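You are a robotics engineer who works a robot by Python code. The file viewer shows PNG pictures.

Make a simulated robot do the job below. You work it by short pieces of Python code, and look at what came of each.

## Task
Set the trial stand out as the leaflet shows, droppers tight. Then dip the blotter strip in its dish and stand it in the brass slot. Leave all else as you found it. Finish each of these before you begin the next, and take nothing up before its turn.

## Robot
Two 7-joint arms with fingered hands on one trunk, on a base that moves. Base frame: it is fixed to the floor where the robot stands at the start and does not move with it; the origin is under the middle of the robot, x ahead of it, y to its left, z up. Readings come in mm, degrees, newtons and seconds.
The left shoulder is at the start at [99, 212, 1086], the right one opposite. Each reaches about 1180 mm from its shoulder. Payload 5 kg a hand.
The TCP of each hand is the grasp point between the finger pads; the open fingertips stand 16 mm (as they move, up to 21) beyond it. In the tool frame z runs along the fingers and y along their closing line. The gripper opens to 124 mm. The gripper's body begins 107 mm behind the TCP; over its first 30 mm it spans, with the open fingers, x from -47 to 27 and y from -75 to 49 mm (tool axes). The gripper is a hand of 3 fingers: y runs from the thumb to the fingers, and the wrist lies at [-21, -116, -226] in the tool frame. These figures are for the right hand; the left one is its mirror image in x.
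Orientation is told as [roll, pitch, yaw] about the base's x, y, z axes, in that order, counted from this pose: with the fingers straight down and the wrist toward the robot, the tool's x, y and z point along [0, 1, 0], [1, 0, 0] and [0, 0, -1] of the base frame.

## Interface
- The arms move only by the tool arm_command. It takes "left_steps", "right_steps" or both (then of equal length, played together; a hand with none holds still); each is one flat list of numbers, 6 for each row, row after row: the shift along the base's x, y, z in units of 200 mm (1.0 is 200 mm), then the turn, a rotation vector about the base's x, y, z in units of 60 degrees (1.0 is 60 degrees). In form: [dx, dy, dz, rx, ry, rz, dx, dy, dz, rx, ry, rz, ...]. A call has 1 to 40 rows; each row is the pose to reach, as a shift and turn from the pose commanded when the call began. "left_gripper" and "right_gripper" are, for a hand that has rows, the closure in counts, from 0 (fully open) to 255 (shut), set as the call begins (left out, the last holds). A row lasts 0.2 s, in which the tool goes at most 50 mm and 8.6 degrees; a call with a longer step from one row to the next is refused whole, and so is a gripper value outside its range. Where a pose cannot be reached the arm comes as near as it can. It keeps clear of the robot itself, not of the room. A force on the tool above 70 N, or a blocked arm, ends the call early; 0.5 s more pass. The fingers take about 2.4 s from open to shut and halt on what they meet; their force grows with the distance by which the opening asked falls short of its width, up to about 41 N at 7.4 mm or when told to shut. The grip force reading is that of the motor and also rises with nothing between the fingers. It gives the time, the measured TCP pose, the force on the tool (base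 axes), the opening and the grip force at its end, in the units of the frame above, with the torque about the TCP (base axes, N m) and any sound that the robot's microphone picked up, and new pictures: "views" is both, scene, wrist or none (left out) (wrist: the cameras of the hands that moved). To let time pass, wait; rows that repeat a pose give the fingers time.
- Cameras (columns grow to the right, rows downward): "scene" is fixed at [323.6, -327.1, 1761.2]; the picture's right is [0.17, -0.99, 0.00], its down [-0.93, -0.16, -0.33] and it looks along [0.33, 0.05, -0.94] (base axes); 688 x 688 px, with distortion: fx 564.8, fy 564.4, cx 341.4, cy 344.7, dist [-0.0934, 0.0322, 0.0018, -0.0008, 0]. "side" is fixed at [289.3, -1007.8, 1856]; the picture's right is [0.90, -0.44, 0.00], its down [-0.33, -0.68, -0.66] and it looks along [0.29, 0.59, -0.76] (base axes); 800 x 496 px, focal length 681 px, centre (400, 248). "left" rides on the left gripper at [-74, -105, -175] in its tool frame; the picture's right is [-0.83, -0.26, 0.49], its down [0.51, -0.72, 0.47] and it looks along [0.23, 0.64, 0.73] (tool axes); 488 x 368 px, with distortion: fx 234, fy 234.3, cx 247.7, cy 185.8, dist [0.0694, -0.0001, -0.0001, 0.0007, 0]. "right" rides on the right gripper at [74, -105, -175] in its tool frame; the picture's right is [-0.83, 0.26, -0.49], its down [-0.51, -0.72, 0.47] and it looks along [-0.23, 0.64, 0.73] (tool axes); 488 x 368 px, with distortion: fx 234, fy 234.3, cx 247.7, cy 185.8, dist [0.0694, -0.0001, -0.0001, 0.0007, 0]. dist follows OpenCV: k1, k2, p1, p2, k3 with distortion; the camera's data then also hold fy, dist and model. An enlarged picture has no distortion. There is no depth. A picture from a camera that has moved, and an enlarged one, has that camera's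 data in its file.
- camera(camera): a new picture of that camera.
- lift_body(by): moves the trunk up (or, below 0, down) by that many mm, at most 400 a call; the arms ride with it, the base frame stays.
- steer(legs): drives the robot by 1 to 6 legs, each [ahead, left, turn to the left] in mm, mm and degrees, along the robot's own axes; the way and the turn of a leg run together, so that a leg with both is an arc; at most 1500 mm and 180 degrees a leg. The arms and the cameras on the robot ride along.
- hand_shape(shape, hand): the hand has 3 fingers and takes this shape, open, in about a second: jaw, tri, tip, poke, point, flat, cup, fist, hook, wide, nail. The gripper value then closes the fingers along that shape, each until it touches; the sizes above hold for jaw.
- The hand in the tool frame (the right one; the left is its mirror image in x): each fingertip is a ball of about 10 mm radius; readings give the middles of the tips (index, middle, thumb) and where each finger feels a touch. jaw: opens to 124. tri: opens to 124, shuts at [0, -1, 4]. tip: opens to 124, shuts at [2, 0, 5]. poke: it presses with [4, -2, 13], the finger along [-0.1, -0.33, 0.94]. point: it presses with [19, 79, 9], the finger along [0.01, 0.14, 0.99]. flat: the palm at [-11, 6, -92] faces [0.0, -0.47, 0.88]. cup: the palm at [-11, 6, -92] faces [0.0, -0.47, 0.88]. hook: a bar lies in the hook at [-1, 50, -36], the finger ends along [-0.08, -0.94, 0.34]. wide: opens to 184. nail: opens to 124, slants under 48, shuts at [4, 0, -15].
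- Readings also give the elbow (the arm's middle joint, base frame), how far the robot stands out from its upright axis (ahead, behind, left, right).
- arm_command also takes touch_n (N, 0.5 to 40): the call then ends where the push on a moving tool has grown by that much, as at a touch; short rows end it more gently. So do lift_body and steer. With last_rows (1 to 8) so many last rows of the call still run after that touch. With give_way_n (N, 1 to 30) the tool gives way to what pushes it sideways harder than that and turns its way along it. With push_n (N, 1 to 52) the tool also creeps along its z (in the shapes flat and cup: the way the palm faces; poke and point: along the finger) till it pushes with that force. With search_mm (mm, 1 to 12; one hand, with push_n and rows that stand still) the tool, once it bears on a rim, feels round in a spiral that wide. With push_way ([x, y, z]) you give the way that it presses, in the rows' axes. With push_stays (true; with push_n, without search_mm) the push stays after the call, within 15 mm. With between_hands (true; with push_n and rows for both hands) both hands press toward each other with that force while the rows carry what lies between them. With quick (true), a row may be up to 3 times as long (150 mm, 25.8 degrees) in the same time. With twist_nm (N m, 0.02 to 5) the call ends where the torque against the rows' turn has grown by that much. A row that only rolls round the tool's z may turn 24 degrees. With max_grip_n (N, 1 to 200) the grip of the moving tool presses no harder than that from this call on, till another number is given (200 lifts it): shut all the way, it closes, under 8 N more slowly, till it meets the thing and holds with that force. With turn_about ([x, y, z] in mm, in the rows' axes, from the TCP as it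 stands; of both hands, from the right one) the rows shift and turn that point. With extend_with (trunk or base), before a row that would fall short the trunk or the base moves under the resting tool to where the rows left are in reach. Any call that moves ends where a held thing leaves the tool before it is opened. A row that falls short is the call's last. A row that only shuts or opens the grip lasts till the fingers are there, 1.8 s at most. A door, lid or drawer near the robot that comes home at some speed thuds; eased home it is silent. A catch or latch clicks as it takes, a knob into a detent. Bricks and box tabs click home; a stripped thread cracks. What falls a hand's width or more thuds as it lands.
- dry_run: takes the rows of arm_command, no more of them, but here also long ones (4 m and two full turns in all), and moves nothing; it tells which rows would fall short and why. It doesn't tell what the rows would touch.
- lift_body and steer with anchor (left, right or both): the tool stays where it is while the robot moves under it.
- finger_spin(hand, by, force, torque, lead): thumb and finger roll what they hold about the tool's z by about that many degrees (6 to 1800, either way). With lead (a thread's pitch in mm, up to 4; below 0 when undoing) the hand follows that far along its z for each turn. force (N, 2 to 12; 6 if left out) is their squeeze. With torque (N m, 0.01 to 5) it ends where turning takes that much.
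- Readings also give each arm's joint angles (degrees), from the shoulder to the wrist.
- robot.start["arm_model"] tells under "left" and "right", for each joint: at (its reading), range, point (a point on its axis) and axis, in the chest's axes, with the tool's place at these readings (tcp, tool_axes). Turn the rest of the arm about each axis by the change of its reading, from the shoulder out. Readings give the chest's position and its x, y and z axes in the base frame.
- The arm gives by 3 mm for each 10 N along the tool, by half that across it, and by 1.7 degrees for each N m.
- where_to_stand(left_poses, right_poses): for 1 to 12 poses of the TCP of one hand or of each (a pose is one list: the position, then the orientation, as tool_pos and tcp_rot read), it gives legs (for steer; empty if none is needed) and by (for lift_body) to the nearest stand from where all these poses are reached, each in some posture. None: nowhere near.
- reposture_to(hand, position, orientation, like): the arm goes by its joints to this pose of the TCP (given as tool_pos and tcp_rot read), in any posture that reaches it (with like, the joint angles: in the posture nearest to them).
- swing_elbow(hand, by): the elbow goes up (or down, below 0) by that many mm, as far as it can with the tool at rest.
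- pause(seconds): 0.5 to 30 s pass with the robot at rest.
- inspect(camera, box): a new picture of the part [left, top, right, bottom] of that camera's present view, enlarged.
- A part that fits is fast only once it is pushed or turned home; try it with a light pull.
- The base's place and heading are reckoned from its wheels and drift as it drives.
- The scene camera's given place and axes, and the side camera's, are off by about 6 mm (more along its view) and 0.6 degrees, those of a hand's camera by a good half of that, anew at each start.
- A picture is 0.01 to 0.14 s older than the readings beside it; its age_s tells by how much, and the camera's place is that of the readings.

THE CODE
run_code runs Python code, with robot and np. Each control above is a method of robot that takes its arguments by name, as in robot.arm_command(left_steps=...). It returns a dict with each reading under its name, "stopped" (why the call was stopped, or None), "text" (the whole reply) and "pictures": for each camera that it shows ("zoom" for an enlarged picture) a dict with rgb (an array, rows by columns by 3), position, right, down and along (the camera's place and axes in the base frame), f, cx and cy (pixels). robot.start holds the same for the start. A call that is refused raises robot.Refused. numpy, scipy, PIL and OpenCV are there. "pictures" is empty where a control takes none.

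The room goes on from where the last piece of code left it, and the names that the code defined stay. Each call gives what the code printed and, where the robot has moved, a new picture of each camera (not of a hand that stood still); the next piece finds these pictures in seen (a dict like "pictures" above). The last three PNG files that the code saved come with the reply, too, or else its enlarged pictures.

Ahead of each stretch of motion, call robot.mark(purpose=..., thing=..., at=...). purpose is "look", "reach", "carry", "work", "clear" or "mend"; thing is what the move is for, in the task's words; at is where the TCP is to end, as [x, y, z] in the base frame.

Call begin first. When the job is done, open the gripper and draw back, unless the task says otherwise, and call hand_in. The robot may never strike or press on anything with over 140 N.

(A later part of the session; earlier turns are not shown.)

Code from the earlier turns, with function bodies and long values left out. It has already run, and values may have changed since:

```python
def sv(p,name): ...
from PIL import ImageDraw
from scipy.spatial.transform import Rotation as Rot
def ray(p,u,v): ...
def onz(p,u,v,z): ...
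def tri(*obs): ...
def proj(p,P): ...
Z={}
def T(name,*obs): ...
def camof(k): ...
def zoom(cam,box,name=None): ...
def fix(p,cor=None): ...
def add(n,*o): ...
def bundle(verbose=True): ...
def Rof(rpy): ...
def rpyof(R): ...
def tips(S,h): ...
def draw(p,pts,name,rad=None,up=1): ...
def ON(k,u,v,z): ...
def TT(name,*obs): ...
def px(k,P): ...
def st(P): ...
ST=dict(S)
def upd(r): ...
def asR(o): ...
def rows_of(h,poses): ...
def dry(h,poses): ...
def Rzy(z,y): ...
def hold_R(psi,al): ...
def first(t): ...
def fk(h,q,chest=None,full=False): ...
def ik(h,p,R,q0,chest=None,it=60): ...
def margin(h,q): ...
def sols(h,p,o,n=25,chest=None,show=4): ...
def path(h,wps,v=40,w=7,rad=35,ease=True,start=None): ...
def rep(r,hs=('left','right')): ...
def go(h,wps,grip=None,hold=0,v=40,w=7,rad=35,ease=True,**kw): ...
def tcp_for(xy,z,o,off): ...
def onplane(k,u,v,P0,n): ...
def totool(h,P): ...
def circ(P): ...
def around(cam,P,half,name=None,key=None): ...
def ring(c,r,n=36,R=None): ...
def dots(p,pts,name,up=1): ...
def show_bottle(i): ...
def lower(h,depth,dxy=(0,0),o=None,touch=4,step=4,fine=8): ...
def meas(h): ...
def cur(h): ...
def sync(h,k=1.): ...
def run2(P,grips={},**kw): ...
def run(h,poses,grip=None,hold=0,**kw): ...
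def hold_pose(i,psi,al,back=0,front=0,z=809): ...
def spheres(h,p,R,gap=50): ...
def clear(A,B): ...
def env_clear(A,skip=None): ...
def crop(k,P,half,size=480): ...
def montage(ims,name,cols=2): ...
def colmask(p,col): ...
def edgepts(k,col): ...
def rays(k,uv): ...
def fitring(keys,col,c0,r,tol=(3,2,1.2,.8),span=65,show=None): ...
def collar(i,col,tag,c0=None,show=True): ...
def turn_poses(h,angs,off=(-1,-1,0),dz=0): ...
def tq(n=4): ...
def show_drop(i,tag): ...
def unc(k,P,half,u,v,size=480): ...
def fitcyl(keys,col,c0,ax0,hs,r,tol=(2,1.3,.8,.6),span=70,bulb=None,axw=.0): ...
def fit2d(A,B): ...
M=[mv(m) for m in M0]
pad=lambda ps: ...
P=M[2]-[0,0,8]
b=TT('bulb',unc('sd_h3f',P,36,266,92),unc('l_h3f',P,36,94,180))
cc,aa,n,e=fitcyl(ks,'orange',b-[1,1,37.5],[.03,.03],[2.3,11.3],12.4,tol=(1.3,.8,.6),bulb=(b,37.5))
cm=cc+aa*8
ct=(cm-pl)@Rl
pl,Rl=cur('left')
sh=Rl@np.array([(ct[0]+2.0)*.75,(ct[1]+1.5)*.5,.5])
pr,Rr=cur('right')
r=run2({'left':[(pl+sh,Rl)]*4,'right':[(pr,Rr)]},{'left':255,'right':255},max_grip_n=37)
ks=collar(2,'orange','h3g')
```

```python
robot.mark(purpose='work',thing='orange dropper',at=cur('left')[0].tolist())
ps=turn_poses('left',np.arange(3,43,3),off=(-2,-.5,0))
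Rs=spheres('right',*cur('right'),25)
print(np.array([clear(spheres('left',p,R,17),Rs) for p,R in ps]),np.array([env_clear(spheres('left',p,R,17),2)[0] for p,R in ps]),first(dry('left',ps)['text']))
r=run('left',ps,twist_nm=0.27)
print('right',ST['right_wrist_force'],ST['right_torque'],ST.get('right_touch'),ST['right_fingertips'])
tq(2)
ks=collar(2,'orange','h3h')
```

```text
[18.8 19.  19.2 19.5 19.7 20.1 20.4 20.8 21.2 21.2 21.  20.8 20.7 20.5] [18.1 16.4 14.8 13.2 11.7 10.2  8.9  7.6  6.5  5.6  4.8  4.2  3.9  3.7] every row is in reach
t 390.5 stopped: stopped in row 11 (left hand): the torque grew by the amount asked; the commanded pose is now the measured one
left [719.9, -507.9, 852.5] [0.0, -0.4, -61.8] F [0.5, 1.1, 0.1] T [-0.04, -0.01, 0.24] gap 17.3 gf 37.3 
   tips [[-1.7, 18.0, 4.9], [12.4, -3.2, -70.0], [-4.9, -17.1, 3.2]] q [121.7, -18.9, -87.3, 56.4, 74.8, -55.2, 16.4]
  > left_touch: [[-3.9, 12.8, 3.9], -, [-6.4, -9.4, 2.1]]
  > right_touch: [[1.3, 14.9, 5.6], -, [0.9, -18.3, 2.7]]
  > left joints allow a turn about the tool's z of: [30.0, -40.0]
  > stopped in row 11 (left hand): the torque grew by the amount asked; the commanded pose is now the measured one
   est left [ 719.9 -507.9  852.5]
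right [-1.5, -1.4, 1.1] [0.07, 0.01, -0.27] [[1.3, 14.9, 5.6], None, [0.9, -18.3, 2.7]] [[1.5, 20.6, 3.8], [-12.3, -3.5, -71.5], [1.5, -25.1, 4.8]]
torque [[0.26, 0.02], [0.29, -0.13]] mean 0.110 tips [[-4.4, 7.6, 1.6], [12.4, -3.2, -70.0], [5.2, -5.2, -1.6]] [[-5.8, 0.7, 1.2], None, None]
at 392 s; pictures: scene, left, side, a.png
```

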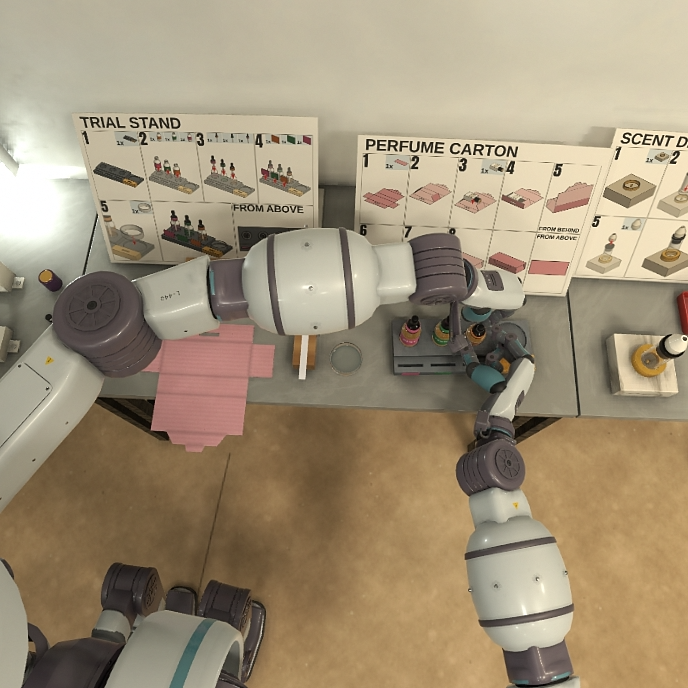

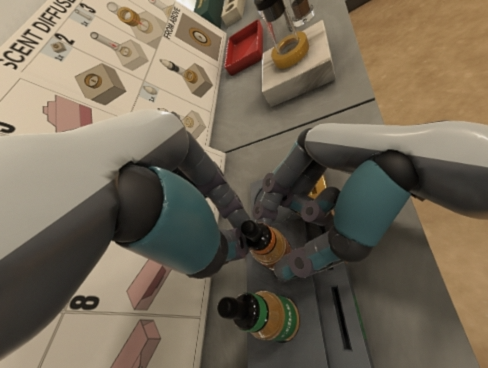

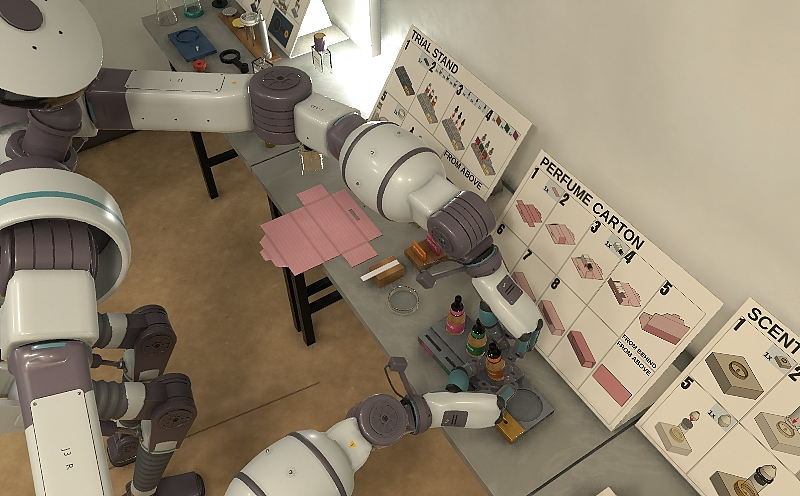

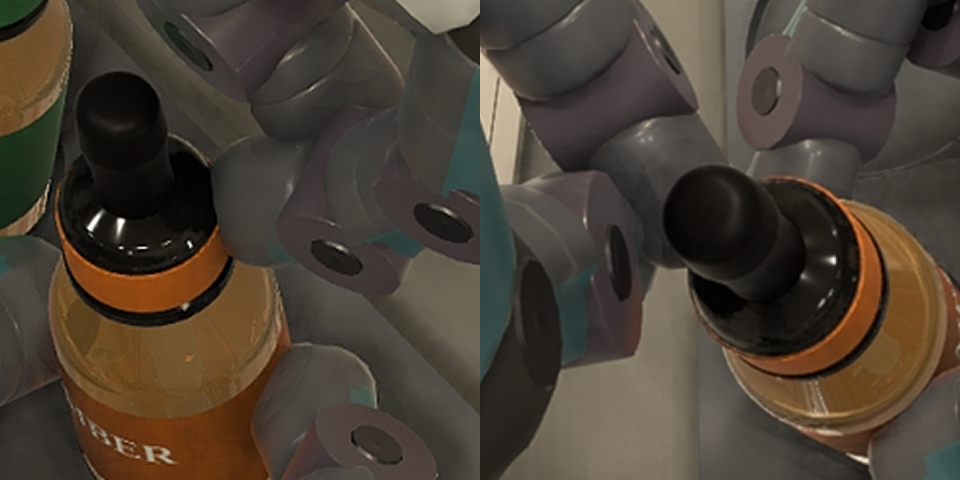

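```python
import inspect as _i
print(rep(ST) if False else '')
print(ST['text'][:2500])
```

```text
clock: 391.7
left_tool_pos: [723.0, -507.5, 851.4]
left_tcp_rot: [0.3, -0.2, -61.7]
left_wrist_force: [8.6, -6.1, -0.5]
left_mean force: [1.72, 0.67, 0.33]
left_torque: [-0.03, 0.15, 0.02]
left_finger_gap: 16.9
left_finger_force: 36.0
left_shape: tip
left_fingertips: [[-4.4, 7.6, 1.6], [12.4, -3.2, -70.0], [5.2, -5.2, -1.6]]
left_touch: [[-5.8, 0.7, 1.2], -, -]
left_joint angles: [121.7, -18.9, -87.3, 56.3, 74.6, -55.1, 16.4]
left_elbow: [536.2, 23.2, 1071.3]
right_tool_pos: [709.5, -515.3, 808.9]
right_tcp_rot: [70.2, 0.3, -56.0]
right_wrist_force: [-10.7, 10.3, 6.9]
right_mean force: [-2.38, -0.59, 0.94]
right_torque: [-0.09, -0.25, 0.13]
right_finger_gap: 24.6
right_finger_force: 36.5
right_shape: tip
right_fingertips: [[1.9, 18.6, 3.2], [-12.3, -3.5, -71.5], [-1.5, -26.7, 4.7]]
right_touch: [[2.2, 12.0, 3.7], -, [-1.9, -20.4, 3.4]]
right_joint angles: [7.3, 65.9, 13.8, 116.5, 1.9, -25.7, 144.2]
right_elbow: [36.4, -652.2, 916.8]
trunk travel left (down, up): [-288.0, 275.0]
robot x, y, heading: [4.7, -0.5, -0.1]
stands out: [774.0, 295.0, 295.0, 741.0]
chest position: [79.2, -0.9, 1110.5]
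chest axes: [[0.8138, 0.0, -0.5812], [0.0001, 1.0, 0.0001], [0.5812, -0.0001, 0.8138]]
at 392 s; pictures: none, as the robot has not moved
```

```python
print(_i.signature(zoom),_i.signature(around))
around('scene',[712,-480,830],110,'a.png','sc_m1')
around('side',[712,-490,840],110,'b.png','sd_m1')
around('left',[715,-505,850],70,'c.png','l_m1')
print(tips(ST,'left'),tips(ST,'right'))
```

```text
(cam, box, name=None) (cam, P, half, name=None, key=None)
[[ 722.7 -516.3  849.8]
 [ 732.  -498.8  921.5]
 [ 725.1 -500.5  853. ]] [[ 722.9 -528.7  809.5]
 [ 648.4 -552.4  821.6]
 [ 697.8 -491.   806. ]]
at 398 s; pictures: a.png, b.png, c.png
```

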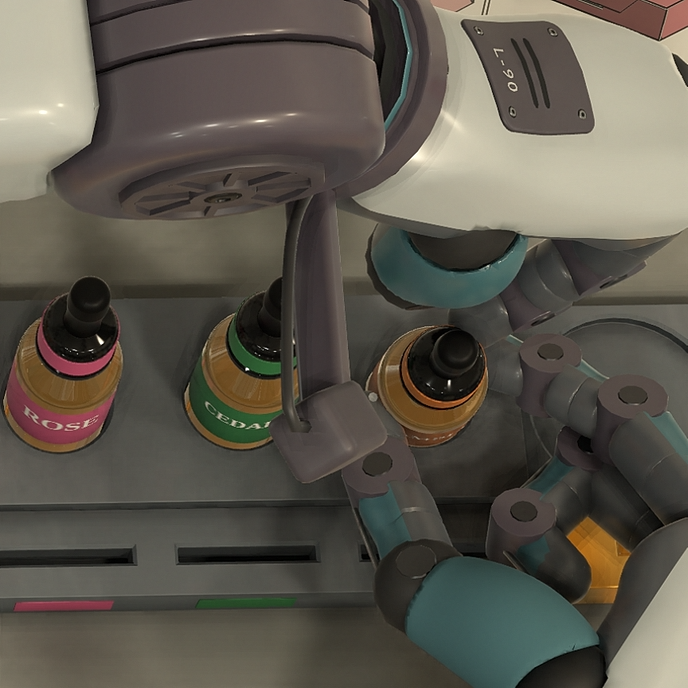

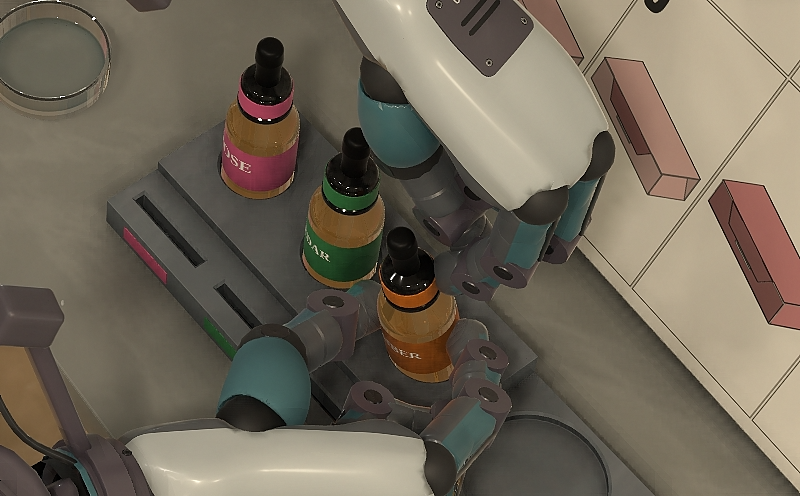

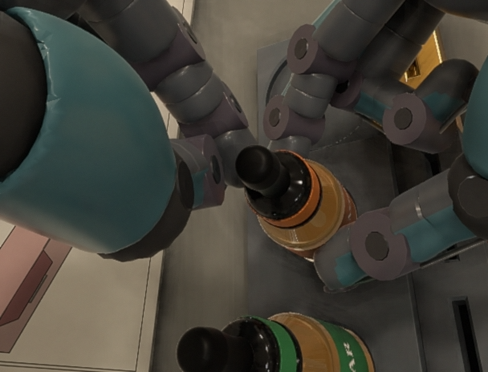

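```python
sync('left',1)
p,R=cur('left')
P=path('left',[(p+[4,1,25],None),(p+[4,3,62],None)],v=18)
print(first(dry('left',P)['text']))
robot.mark(purpose='mend',thing='amber bottle',at=[float(x) for x in P[-1][0]])
r=run('left',P)
around('scene',[712,-480,830],110,'a.png','sc_m2')
around('side',[712,-490,840],110,'b.png','sd_m2')
```

```text
every row is in reach
t 404.9 stopped: None
left [724.9, -503.9, 914.9] [0.2, -0.2, -62.3] F [-0.8, 0.2, 0.1] T [0.03, -0.01, -0.01] gap 1.5 gf 37.3 
   tips [[-5.8, -5.3, -2.5], [13.0, -0.6, -67.0], [8.6, 6.8, -2.5]] q [126.9, -18.7, -85.5, 56.0, 79.7, -57.8, 14.8]
  > right_touch: [[1.7, 15.2, 4.8], -, [3.0, -16.5, 2.6]]
  > left joints allow a turn about the tool's z of: [30.0, -40.0]
   est left [ 726.4 -504.3  913.9]
at 406 s; pictures: scene, left, side, a.png, b.png
```

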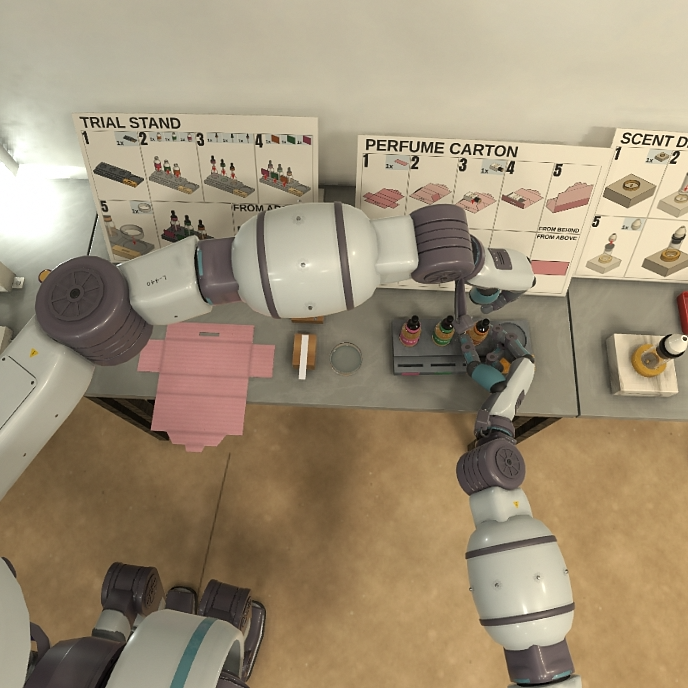

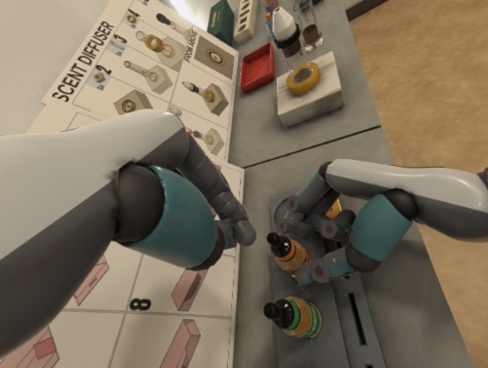

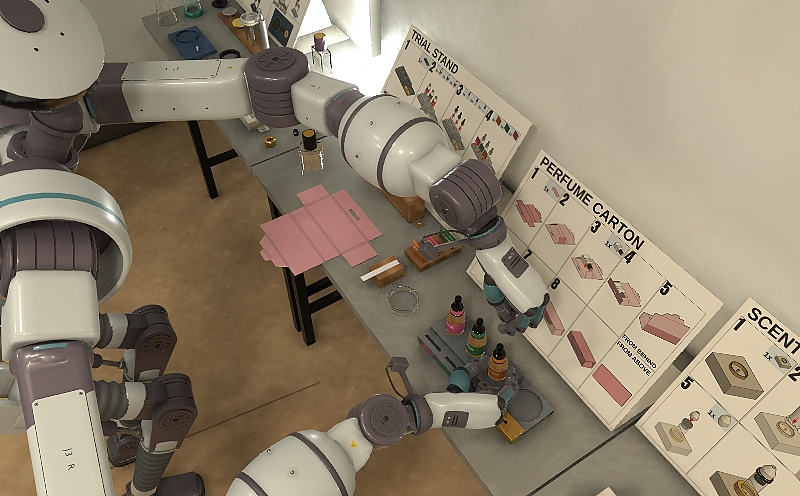

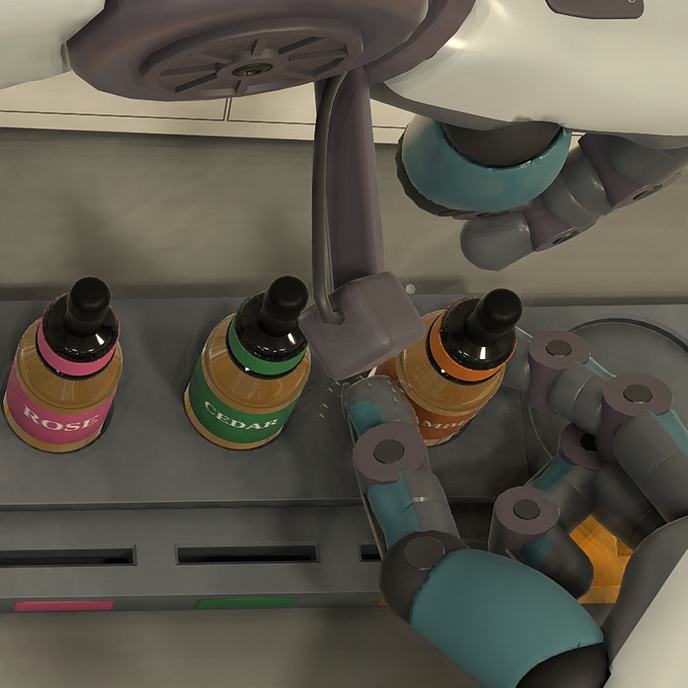

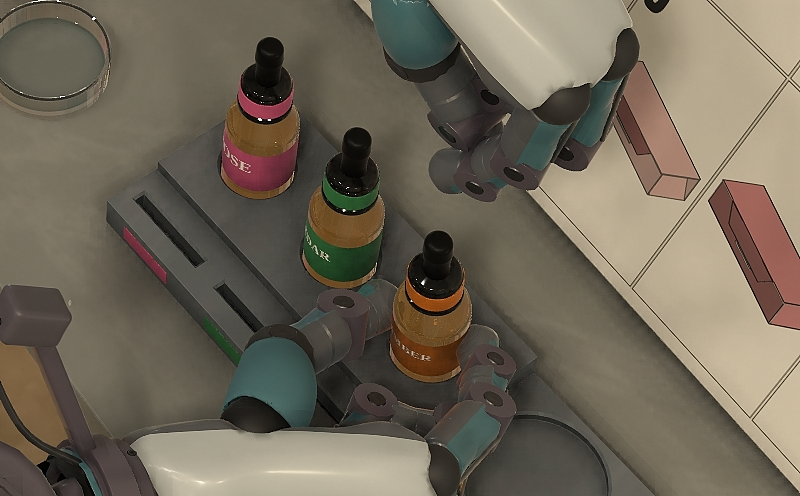

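```python
for n,a,b in [('pink',(90,294),(269,51)),('green',(288,293),(357,141)),('orange',(502,307),(438,244))]:
    TT(n,('sc_m2',*a),('sd_m2',*b))
print(M)
around('left',[717,-513,850],45,'c.png','l_m2')
montage([crop('sc_m2',[717,-514,850],42),crop('sd_m2',[717,-514,850],42)],'a.png')
rep(ST)
```

```text
pink [ 696.1 -394.   877.9] [0.8 0.8]
green [ 706.6 -453.3  878.5] [0.6 0.6]
orange [ 709.2 -516.5  884.7] [1.5 1.5]
[array([ 696.2, -394.2,  851.8]), array([ 706.8, -454.1,  851.4]), array([ 717.1, -513.4,  851.6])]
t 404.9 stopped: None
left [724.9, -503.9, 914.9] [0.2, -0.2, -62.3] F [-0.8, 0.2, 0.1] T [0.03, -0.01, -0.01] gap 1.5 gf 37.3 
   tips [[-5.8, -5.3, -2.5], [13.0, -0.6, -67.0], [8.6, 6.8, -2.5]] q [126.9, -18.7, -85.5, 56.0, 79.7, -57.8, 14.8]
right [711.9, -516.3, 808.1] [69.9, 0.4, -55.9] F [-1.0, -2.7, -0.6] T [-0.04, 0.04, 0.0] gap 21.9 gf 37.4 
   tips [[2.1, 20.2, 4.9], [-12.3, -3.5, -71.5], [3.0, -23.9, 4.0]] q [7.0, 66.5, 14.2, 116.4, 2.2, -25.3, 144.2]
  > right_touch: [[1.7, 15.2, 4.8], -, [3.0, -16.5, 2.6]]
  > left joints allow a turn about the tool's z of: [30.0, -40.0]
at 410 s; pictures: c.png, a.png
```

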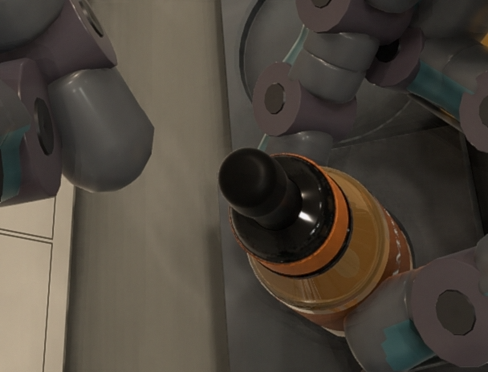

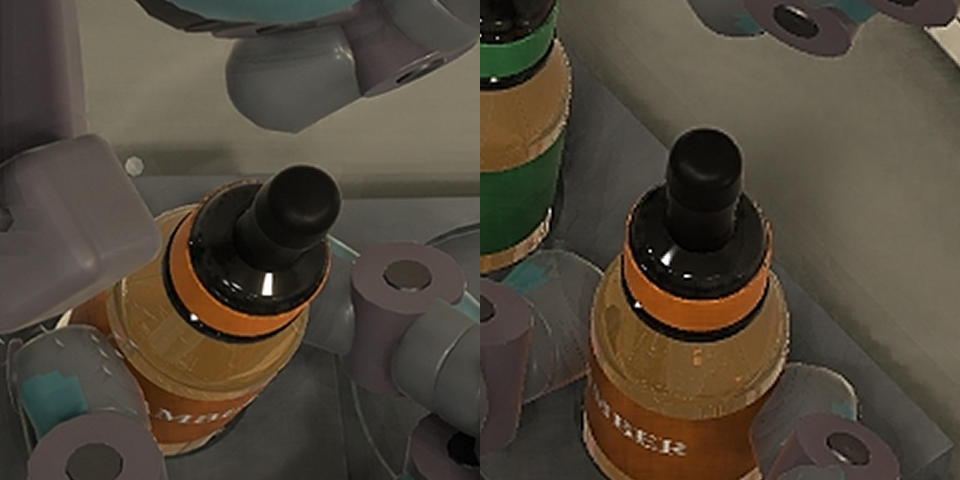

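```python
b=TT('orange',('sc_m2',502,307),('sd_m2',438,244),('l_m2',250,179))
around('right',[712,-516,820],60,'c.png','r_m2')
for z,r in [(0,12.6)]:
    pass
def overlay(keys,pts,P,half,name,size=480):
    ims=[]
    for k in keys:
        q=fix(Z[k]);u,v=proj(q,P);r=half*q['f']/np.linalg.norm(np.array(P)-q['position'])
        im=crop(k,P,half,size);d=ImageDraw.Draw(im)
        for X in pts:
            a,b_=proj(q,X);a=(a+.5-(u-r))/(2*r)*size-.5;b_=(b_+.5-(v-r))/(2*r)*size-.5
            d.ellipse([a-1,b_-1,a+1,b_+1],fill=(0,255,255))
        ims.append(im)
    montage(ims,name,cols=min(len(ims),3))
def bottle_pts(base,ax=(0,0,1)):
    a=np.array(ax,float);a/=np.linalg.norm(a);R=Rot.from_rotvec(np.cross([0,0,1],a)).as_matrix();out=[]
    for h,r in [(0,16.7),(53,16.7),(67,12.5),(81,12.5),(106,6)]: out+=ring(np.array(base)+a*h,r,28,R)
    return out
overlay(['sc_m2','sd_m2'],bottle_pts([706.8,-453.7,772])+bottle_pts([717.8,-513.2,772]),[712,-484,828],80,'a.png',640)
```

```text
orange [ 710.3 -513.3  875.4] [6.5 1.5 7. ]
at 414 s; pictures: c.png, a.png
```

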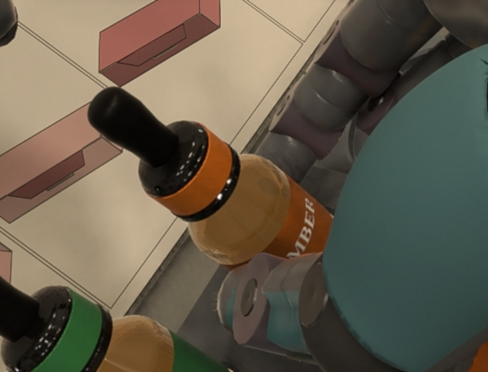

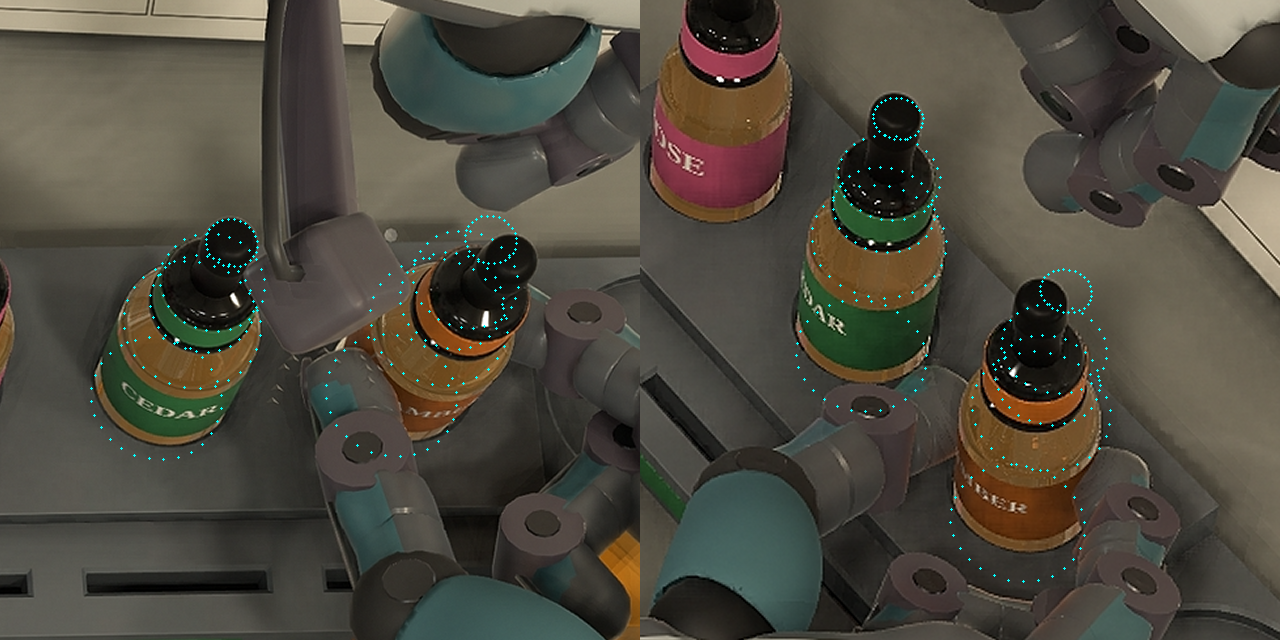

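```python
robot.mark(purpose='mend',thing='amber bottle and its dropper',at=[717,-513,905])
r=upd(robot.hand_shape(shape='tri',hand='left'));rep(r,('left',))
P=path('left',[(np.array([717,-513.4,906]),[0,0,-35])],v=20,w=6)
print(first(dry('left',P)['text']))
P=P+[P[-1]]*max(0,8-len(P))
r=run2({'left':P,'right':[cur('right')]*len(P)},{'left':160,'right':170})
around('scene',[712,-480,830],110,None,'sc_m3')
around('side',[712,-490,840],110,None,'sd_m3')
overlay(['sc_m3','sd_m3'],bottle_pts([706.8,-453.7,772])+bottle_pts([717.8,-513.2,772]),[712,-484,828],80,'a.png',640)
```

```text
t 415.5 stopped: None
left [724.5, -503.7, 915.2] [0.2, -0.2, -62.3] F [-0.9, 0.5, -0.7] T [0.02, 0.01, -0.01] gap 116.7 gf 0.0 
   tips [[-11.7, 67.6, 5.2], [12.8, 69.5, 4.5], [1.1, -64.1, 3.4]] q [126.9, -18.8, -85.5, 55.9, 79.7, -57.8, 14.7]
  > right_touch: [[2.6, 13.0, 4.9], -, [-0.8, -19.6, 2.7]]
every row is in reach
t 417.7 stopped: None
left [715.9, -514.2, 905.9] [-0.3, 0.2, -35.5] F [-0.2, -0.2, 0.3] T [0.0, -0.02, 0.01] gap 45.3 gf 0.0 
   tips [[-13.6, 32.7, 4.8], [13.1, 33.5, 5.4], [-0.3, -34.3, 4.9]] q [130.4, -21.8, -91.3, 58.6, 67.6, -64.4, 51.5]
right [713.2, -514.2, 807.0] [70.0, 0.4, -55.7] F [0.2, 0.0, 0.2] T [0.0, -0.02, 0.02] gap 42.9 gf 0.0 
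   tips [[1.1, 29.6, 5.1], [-12.5, -4.2, -57.0], [-0.7, -32.1, 4.1]] q [7.1, 66.4, 14.0, 116.3, 2.2, -25.3, 144.2]
  > left joints allow a turn about the tool's z of: [50.0, 0.0]
  > right joints allow a turn about the tool's z of: [150.0, -360.0]
   est left [ 716.7 -513.6  906. ]
   est right [ 712.9 -513.7  808.1]
at 418 s; pictures: scene, right, left, side, a.png
```

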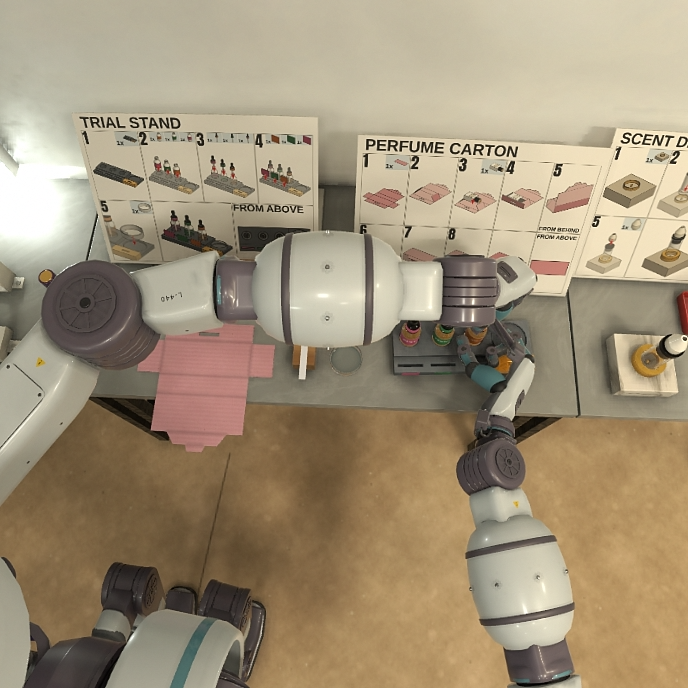

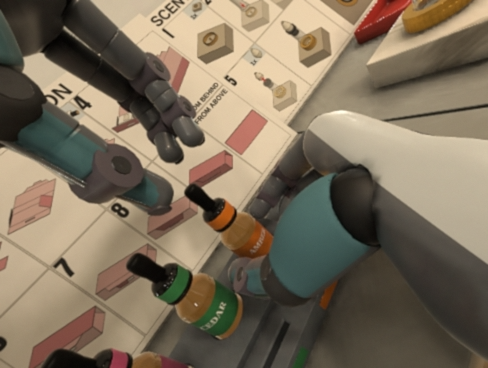

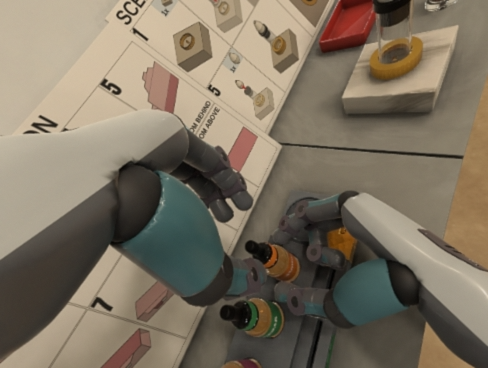

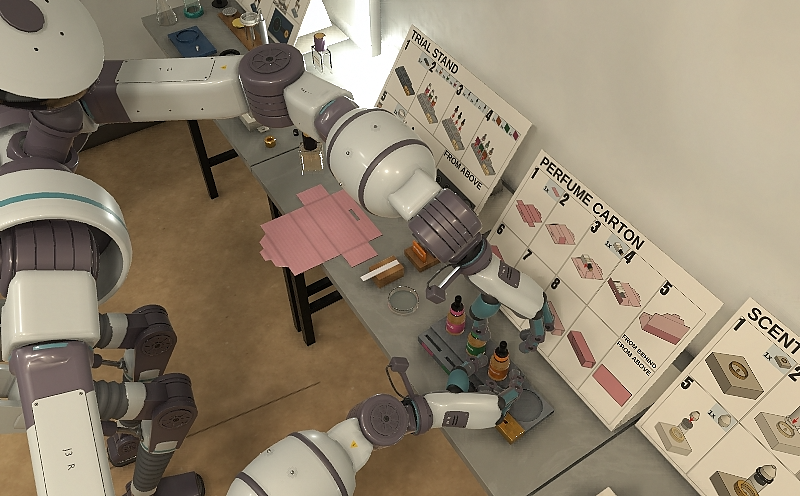

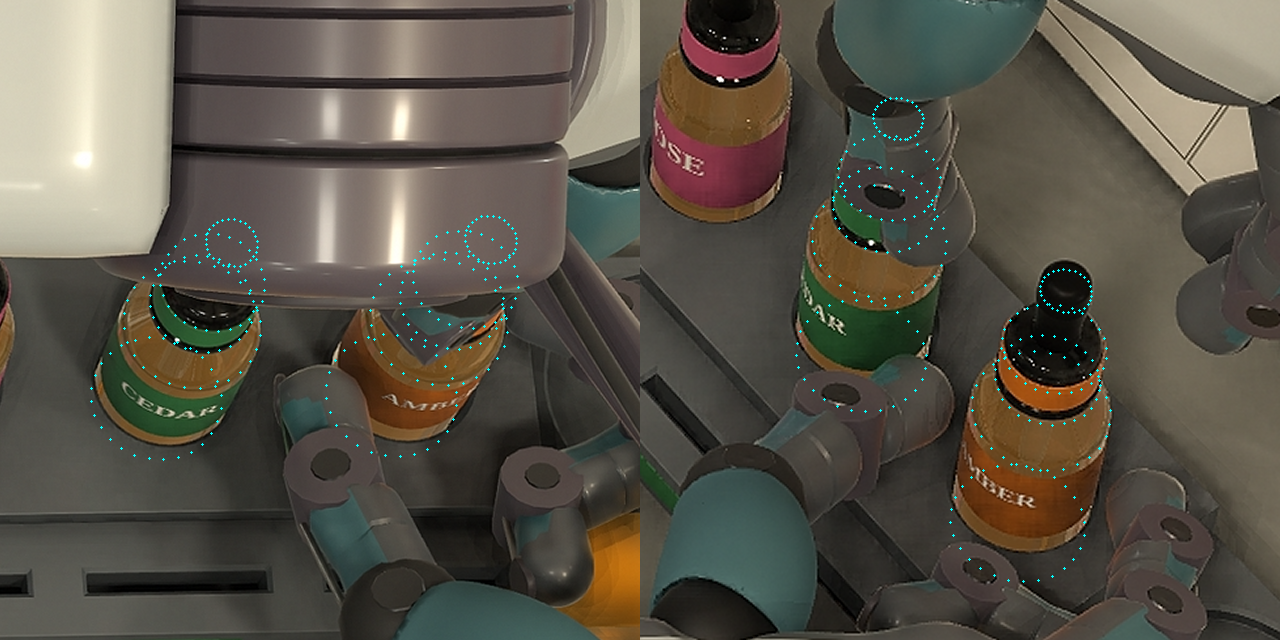

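```python
around('side',[712,-490,840],110,None,'sd_m3b')
around('left',[715,-490,845],70,None,'l_m3')
around('right',[715,-490,835],70,None,'r_m3')
overlay(['l_m3','sd_m3b'],bottle_pts([706.8,-453.7,772])+bottle_pts([717.8,-513.2,772]),[712,-490,845],66,'a.png',640)
for k in ['l_m3','sd_m3b']:
    print(k,fitring([k],'orange',[717.1,-513.4,843],12.6))
print(fitring(['l_m3','sd_m3b'],'orange',[717.1,-513.4,843],12.6))
print(fitring(['l_m3','sd_m3b'],'orange',[717.1,-513.4,851],12.6))
```

```text
l_m3 (array([ 717.1, -513.4,  843. ]), [0], 0.0)
sd_m3b (array([ 717.1, -513.4,  843. ]), [0], 0.0)
(array([ 717.1, -513.4,  843. ]), [0, 0], 0.0)
(array([ 717.1, -513.4,  851. ]), [0, 0], 0.0)
at 423 s; pictures: a.png
```

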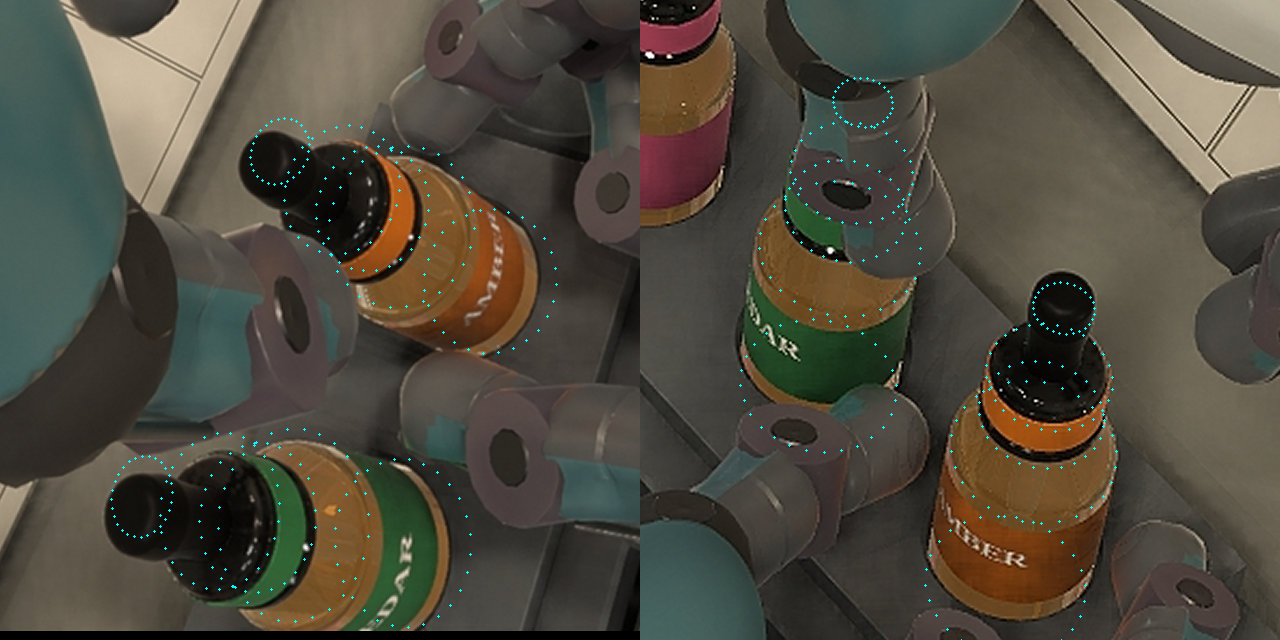

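```python
around('side',[725,-520,875],75,None,'sd_m3c')
T=np.vstack([tips(ST,'left'),tips(ST,'right')[[0,2]]]);print(T)
def ball(k,c,r=10,n=40):
    q=fix(Z[k]);d=np.array(c)-q['position'];d/=np.linalg.norm(d);a=np.cross(d,[0,0,1]);a/=np.linalg.norm(a);b=np.cross(d,a)
    return [np.array(c)+r*(a*np.cos(t)+b*np.sin(t)) for t in np.linspace(0,2*np.pi,n)]
overlay(['sd_m3c'],sum([ball('sd_m3c',c) for c in T],[]),[722,-518,872],75,'a.png',900)
```

```text
[[ 734.6 -544.3  901.1]
 [ 750.7 -523.   900.3]
 [ 687.8 -494.5  901.1]
 [ 734.1 -535.7  806.1]
 [ 698.1 -485.6  805.2]]
at 428 s; pictures: a.png
```

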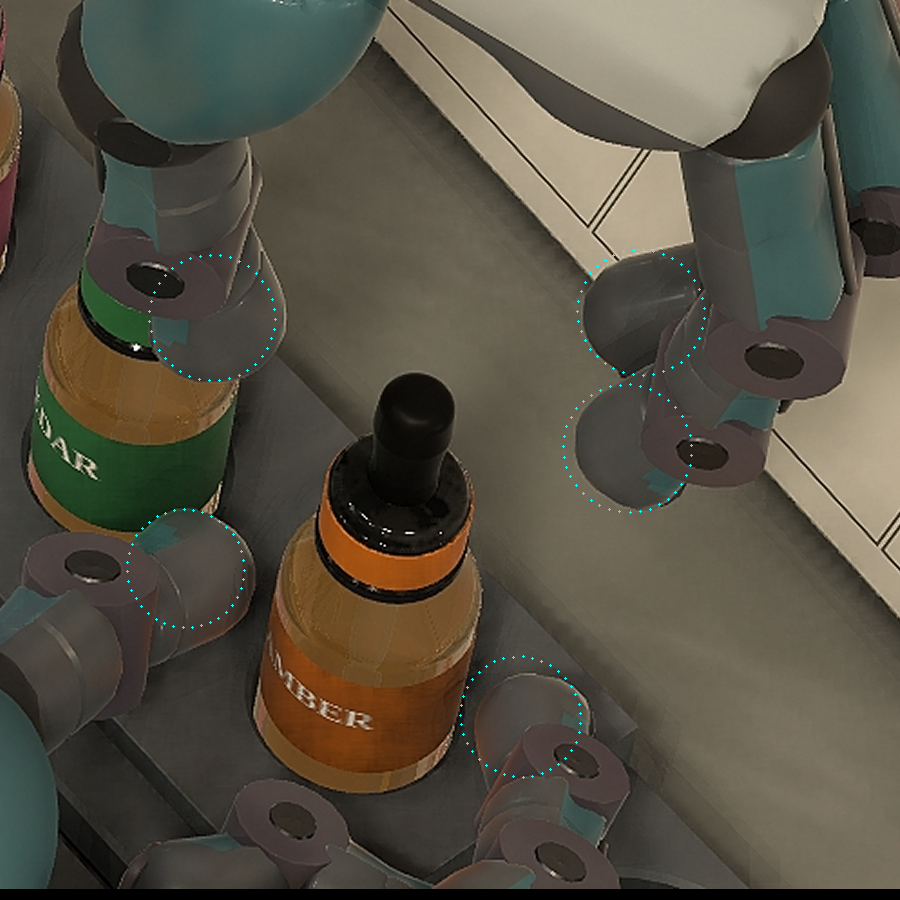

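```python
tg=np.array([715.3,-510.8,852.5])
P=path('left',[(tg+[0,0,25],None),(tg,None)],v=10,rad=15)
print(len(P),first(dry('left',P)['text']))
robot.mark(purpose='mend',thing='orange dropper',at=[float(x) for x in tg])
r=run2({'left':P,'right':[cur('right')]*len(P)},{'left':165,'right':255},max_grip_n=37)
around('side',[712,-490,840],110,None,'sd_m4')
around('left',[715,-500,845],60,None,'l_m4')
overlay(['l_m4','sd_m4'],bottle_pts([717.8,-513.2,772]),[716,-510,845],55,'a.png',640)
print(tips(ST,'left'))
```

```text
8 every row is in reach
t 433.8 stopped: None
left [714.5, -511.3, 851.8] [-0.3, 0.2, -35.5] F [0.8, -0.9, -0.5] T [0.02, 0.01, -0.01] gap 44.0 gf 0.1 
   tips [[-10.6, 31.7, 4.4], [11.5, 32.5, 4.4], [-0.2, -32.7, 3.8]] q [125.2, -21.4, -92.5, 59.6, 62.5, -63.1, 53.1]
right [713.0, -513.8, 807.0] [70.0, 0.5, -55.7] F [-1.1, 1.9, -0.6] T [0.05, 0.05, 0.03] gap 26.7 gf 36.3 
   tips [[2.0, 22.8, 4.1], [-12.2, -4.1, -69.9], [-0.3, -22.2, 2.7]] q [7.3, 66.2, 13.5, 116.1, 2.0, -25.1, 144.2]
  > right_touch: [[1.9, 16.3, 3.6], -, [0.3, -15.2, 3.3]]
  > left joints allow a turn about the tool's z of: [50.0, -10.0]
  > right joints allow a turn about the tool's z of: [150.0, -360.0]
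   est left [ 715.1 -510.9  852.3]
   est right [ 712.9 -513.7  807.8]
[[ 734.1 -538.3  847.3]
 [ 747.6 -520.8  847.2]
 [ 687.7 -492.5  848.1]]
at 434 s; pictures: scene, right, left, side, a.png
```

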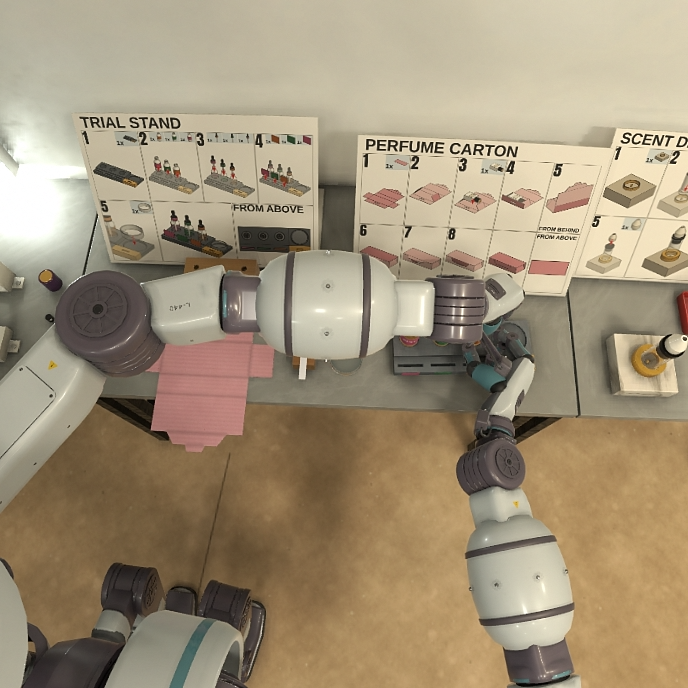

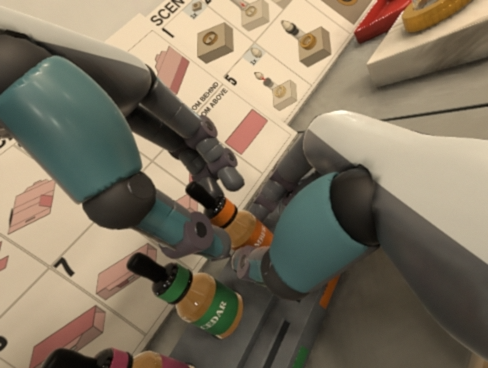

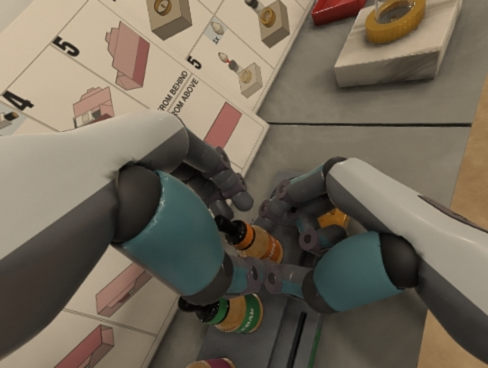

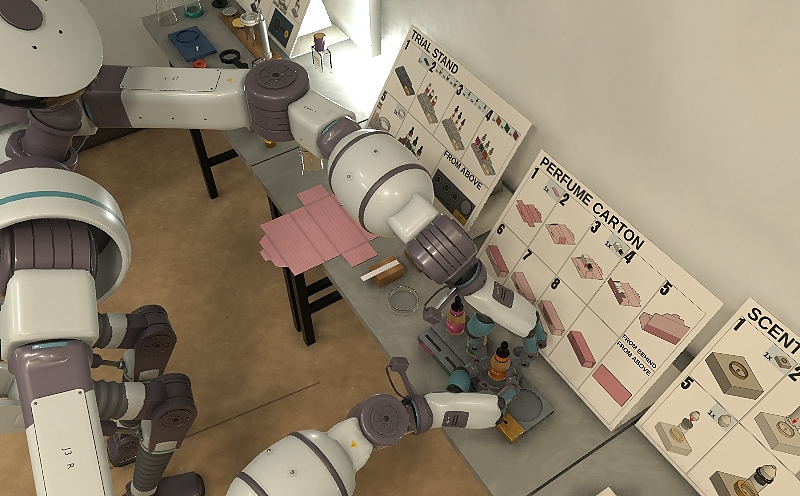

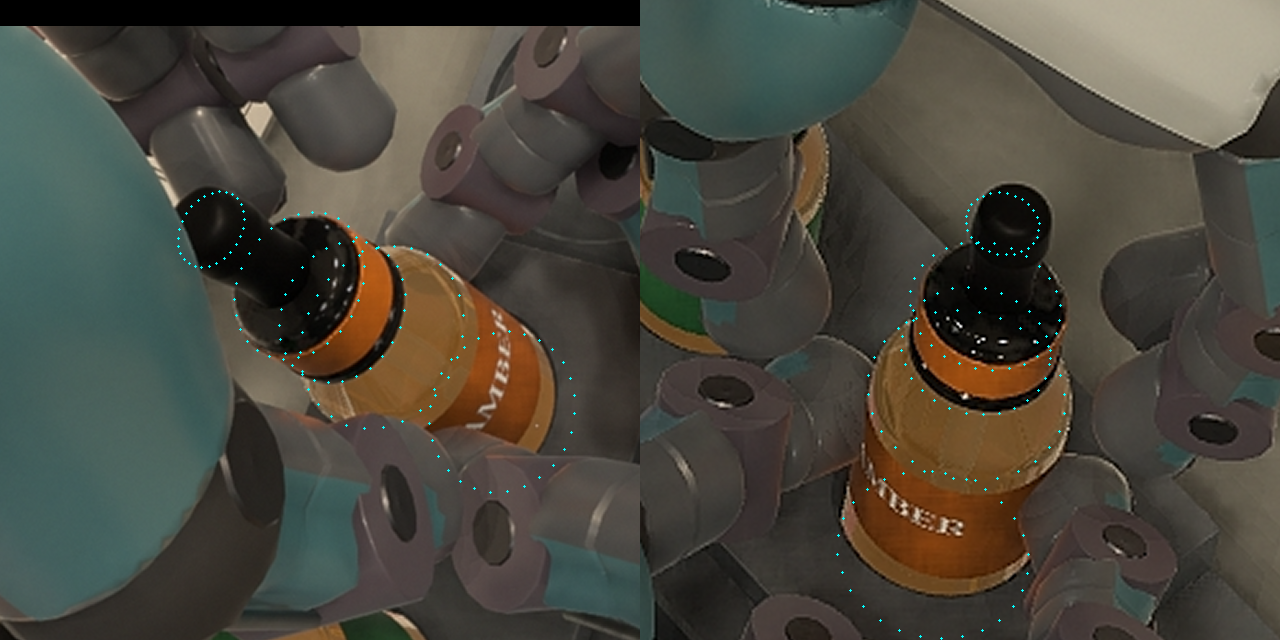

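```python
p,R=cur('left')
robot.mark(purpose='work',thing='orange dropper',at=[716.4,-511.4,852.4])
r=run('left',[(p+[1.2,-0.5,0],R)],grip=255,hold=4,max_grip_n=37)
print(ST['right_wrist_force'],ST['right_torque'],ST['right_fingertips'],ST['right_tool_pos'])
```

```text
t 436.2 stopped: None
left [714.1, -512.3, 853.0] [-0.3, 0.2, -35.5] F [-0.5, -1.2, -0.4] T [-0.03, 0.0, -0.01] gap 14.4 gf 24.2 
   tips [[-11.6, 12.8, 4.7], [12.7, 20.0, 5.2], [-0.2, -16.9, 2.9]] q [125.1, -21.6, -92.5, 59.2, 62.6, -63.0, 52.8]
  > left_mean force: [0.26, -0.47, 0.22]
  > left_touch: [[-6.1, 9.6, 5.1], [8.6, 12.5, 4.1], [1.1, -8.8, 3.5]]
  > right_mean force: [-1.53, 1.78, 0.16]
  > right_touch: [[2.6, 16.8, 4.3], -, [0.6, -14.9, 3.1]]
  > left joints allow a turn about the tool's z of: [50.0, -10.0]
   est left [ 715.6 -511.7  852.5]
[-0.9, 2.7, 0.7] [0.02, 0.04, 0.06] [[2.0, 22.8, 4.1], [-10.9, -3.1, -70.6], [-0.4, -22.9, 2.6]] [710.8, -515.1, 808.6]
at 436 s; pictures: scene, left, side
```

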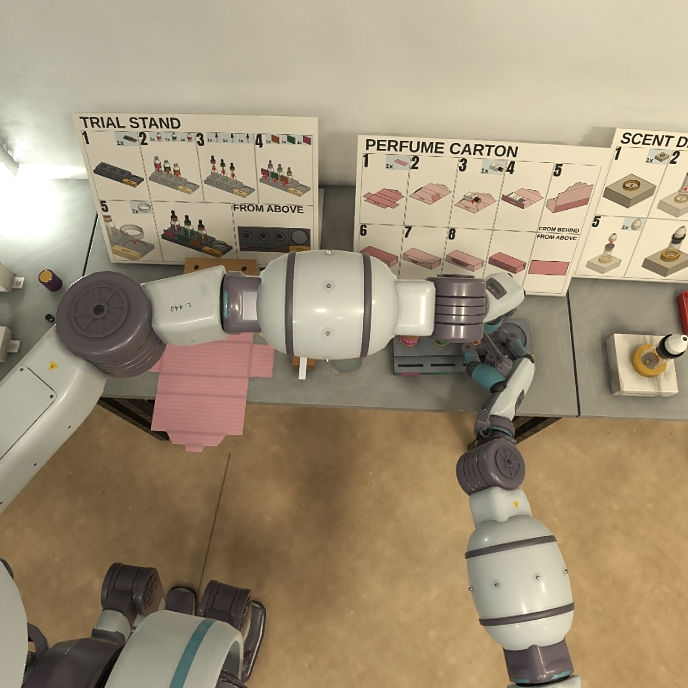

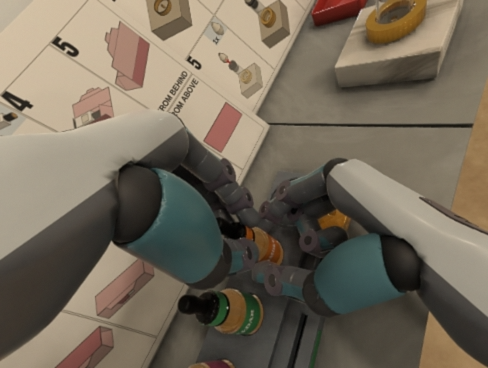

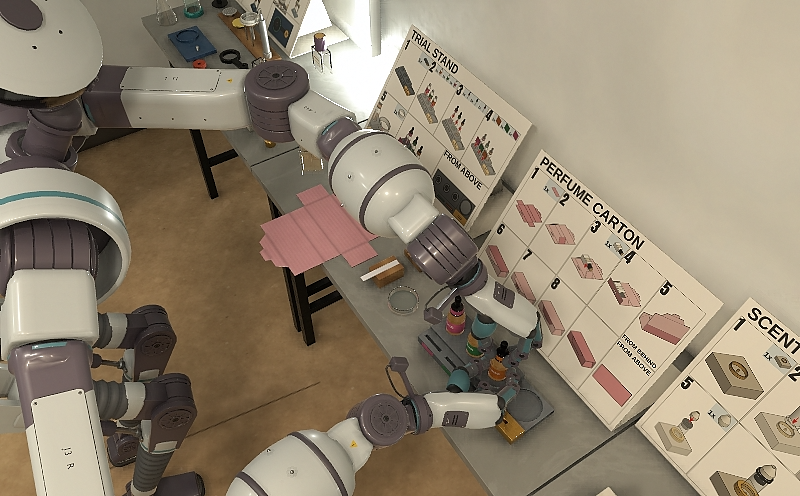

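```python
P=turn_poses('left',np.arange(2.5,45.1,2.5),off=(2.5,3,0))
print(first(dry('left',P)['text']))
r=run('left',P,twist_nm=0.33)
print('R',ST['right_wrist_force'],ST['right_torque'],ST['right_fingertips'])
if r['stopped']:
    robot.mark(purpose='clear',thing='orange dropper',at=[float(x) for x in cur('left')[0]])
    r=run('left',[cur('left')],grip=180,hold=1)
around('side',[712,-490,840],110,None,'sd_m5')
around('left',[715,-500,845],60,None,'l_m5')
overlay(['l_m5','sd_m5'],bottle_pts([717.8,-513.2,772]),[716,-510,845],55,'a.png',640)
```

```text
every row is in reach
t 446.2 stopped: stopped in row 18 (left hand): the held thing left the tool; the commanded pose is now the measured one
left [709.4, -512.3, 854.5] [-0.8, -0.4, -80.9] F [-1.8, -2.2, 0.1] T [0.0, 0.0, -0.07] gap 0.0 gf 36.7 
   tips [[-9.4, -2.7, 2.2], [15.0, 10.4, 4.4], [2.9, 3.1, -1.6]] q [119.9, -20.8, -83.6, 49.5, 89.3, -56.5, -13.4]
  > right_touch: [[3.0, 13.9, 7.1], -, [1.0, -13.0, 5.6]]
  > left joints allow a turn about the tool's z of: [10.0, -50.0]
  > stopped in row 18 (left hand): the held thing left the tool; the commanded pose is now the measured one
   est left [ 709.4 -512.3  854.5]
R [-1.3, 0.2, 2.6] [0.01, 0.0, -0.01] [[4.1, 20.6, 5.2], [-11.6, -2.5, -71.2], [1.2, -20.5, 3.2]]
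t 447.7 stopped: None
left [710.1, -512.8, 854.1] [-0.6, -0.3, -80.7] F [-0.5, -1.2, -0.5] T [-0.06, 0.0, 0.03] gap 37.0 gf 0.0 
   tips [[-11.7, 28.3, 3.8], [11.9, 27.6, 5.6], [0.3, -29.0, 3.6]] q [119.9, -20.8, -83.6, 49.4, 89.3, -56.5, -13.3]
  > left_mean force: [-0.56, -0.67, -0.09]
  > right_mean force: [-1.3, -0.01, 2.61]
  > right_touch: [[3.2, 13.7, 7.2], -, [1.1, -14.1, 5.9]]
  > left joints allow a turn about the tool's z of: [10.0, -50.0]
   est left [ 709.6 -512.4  854.4]
at 448 s; pictures: scene, right, left, side, a.png
```

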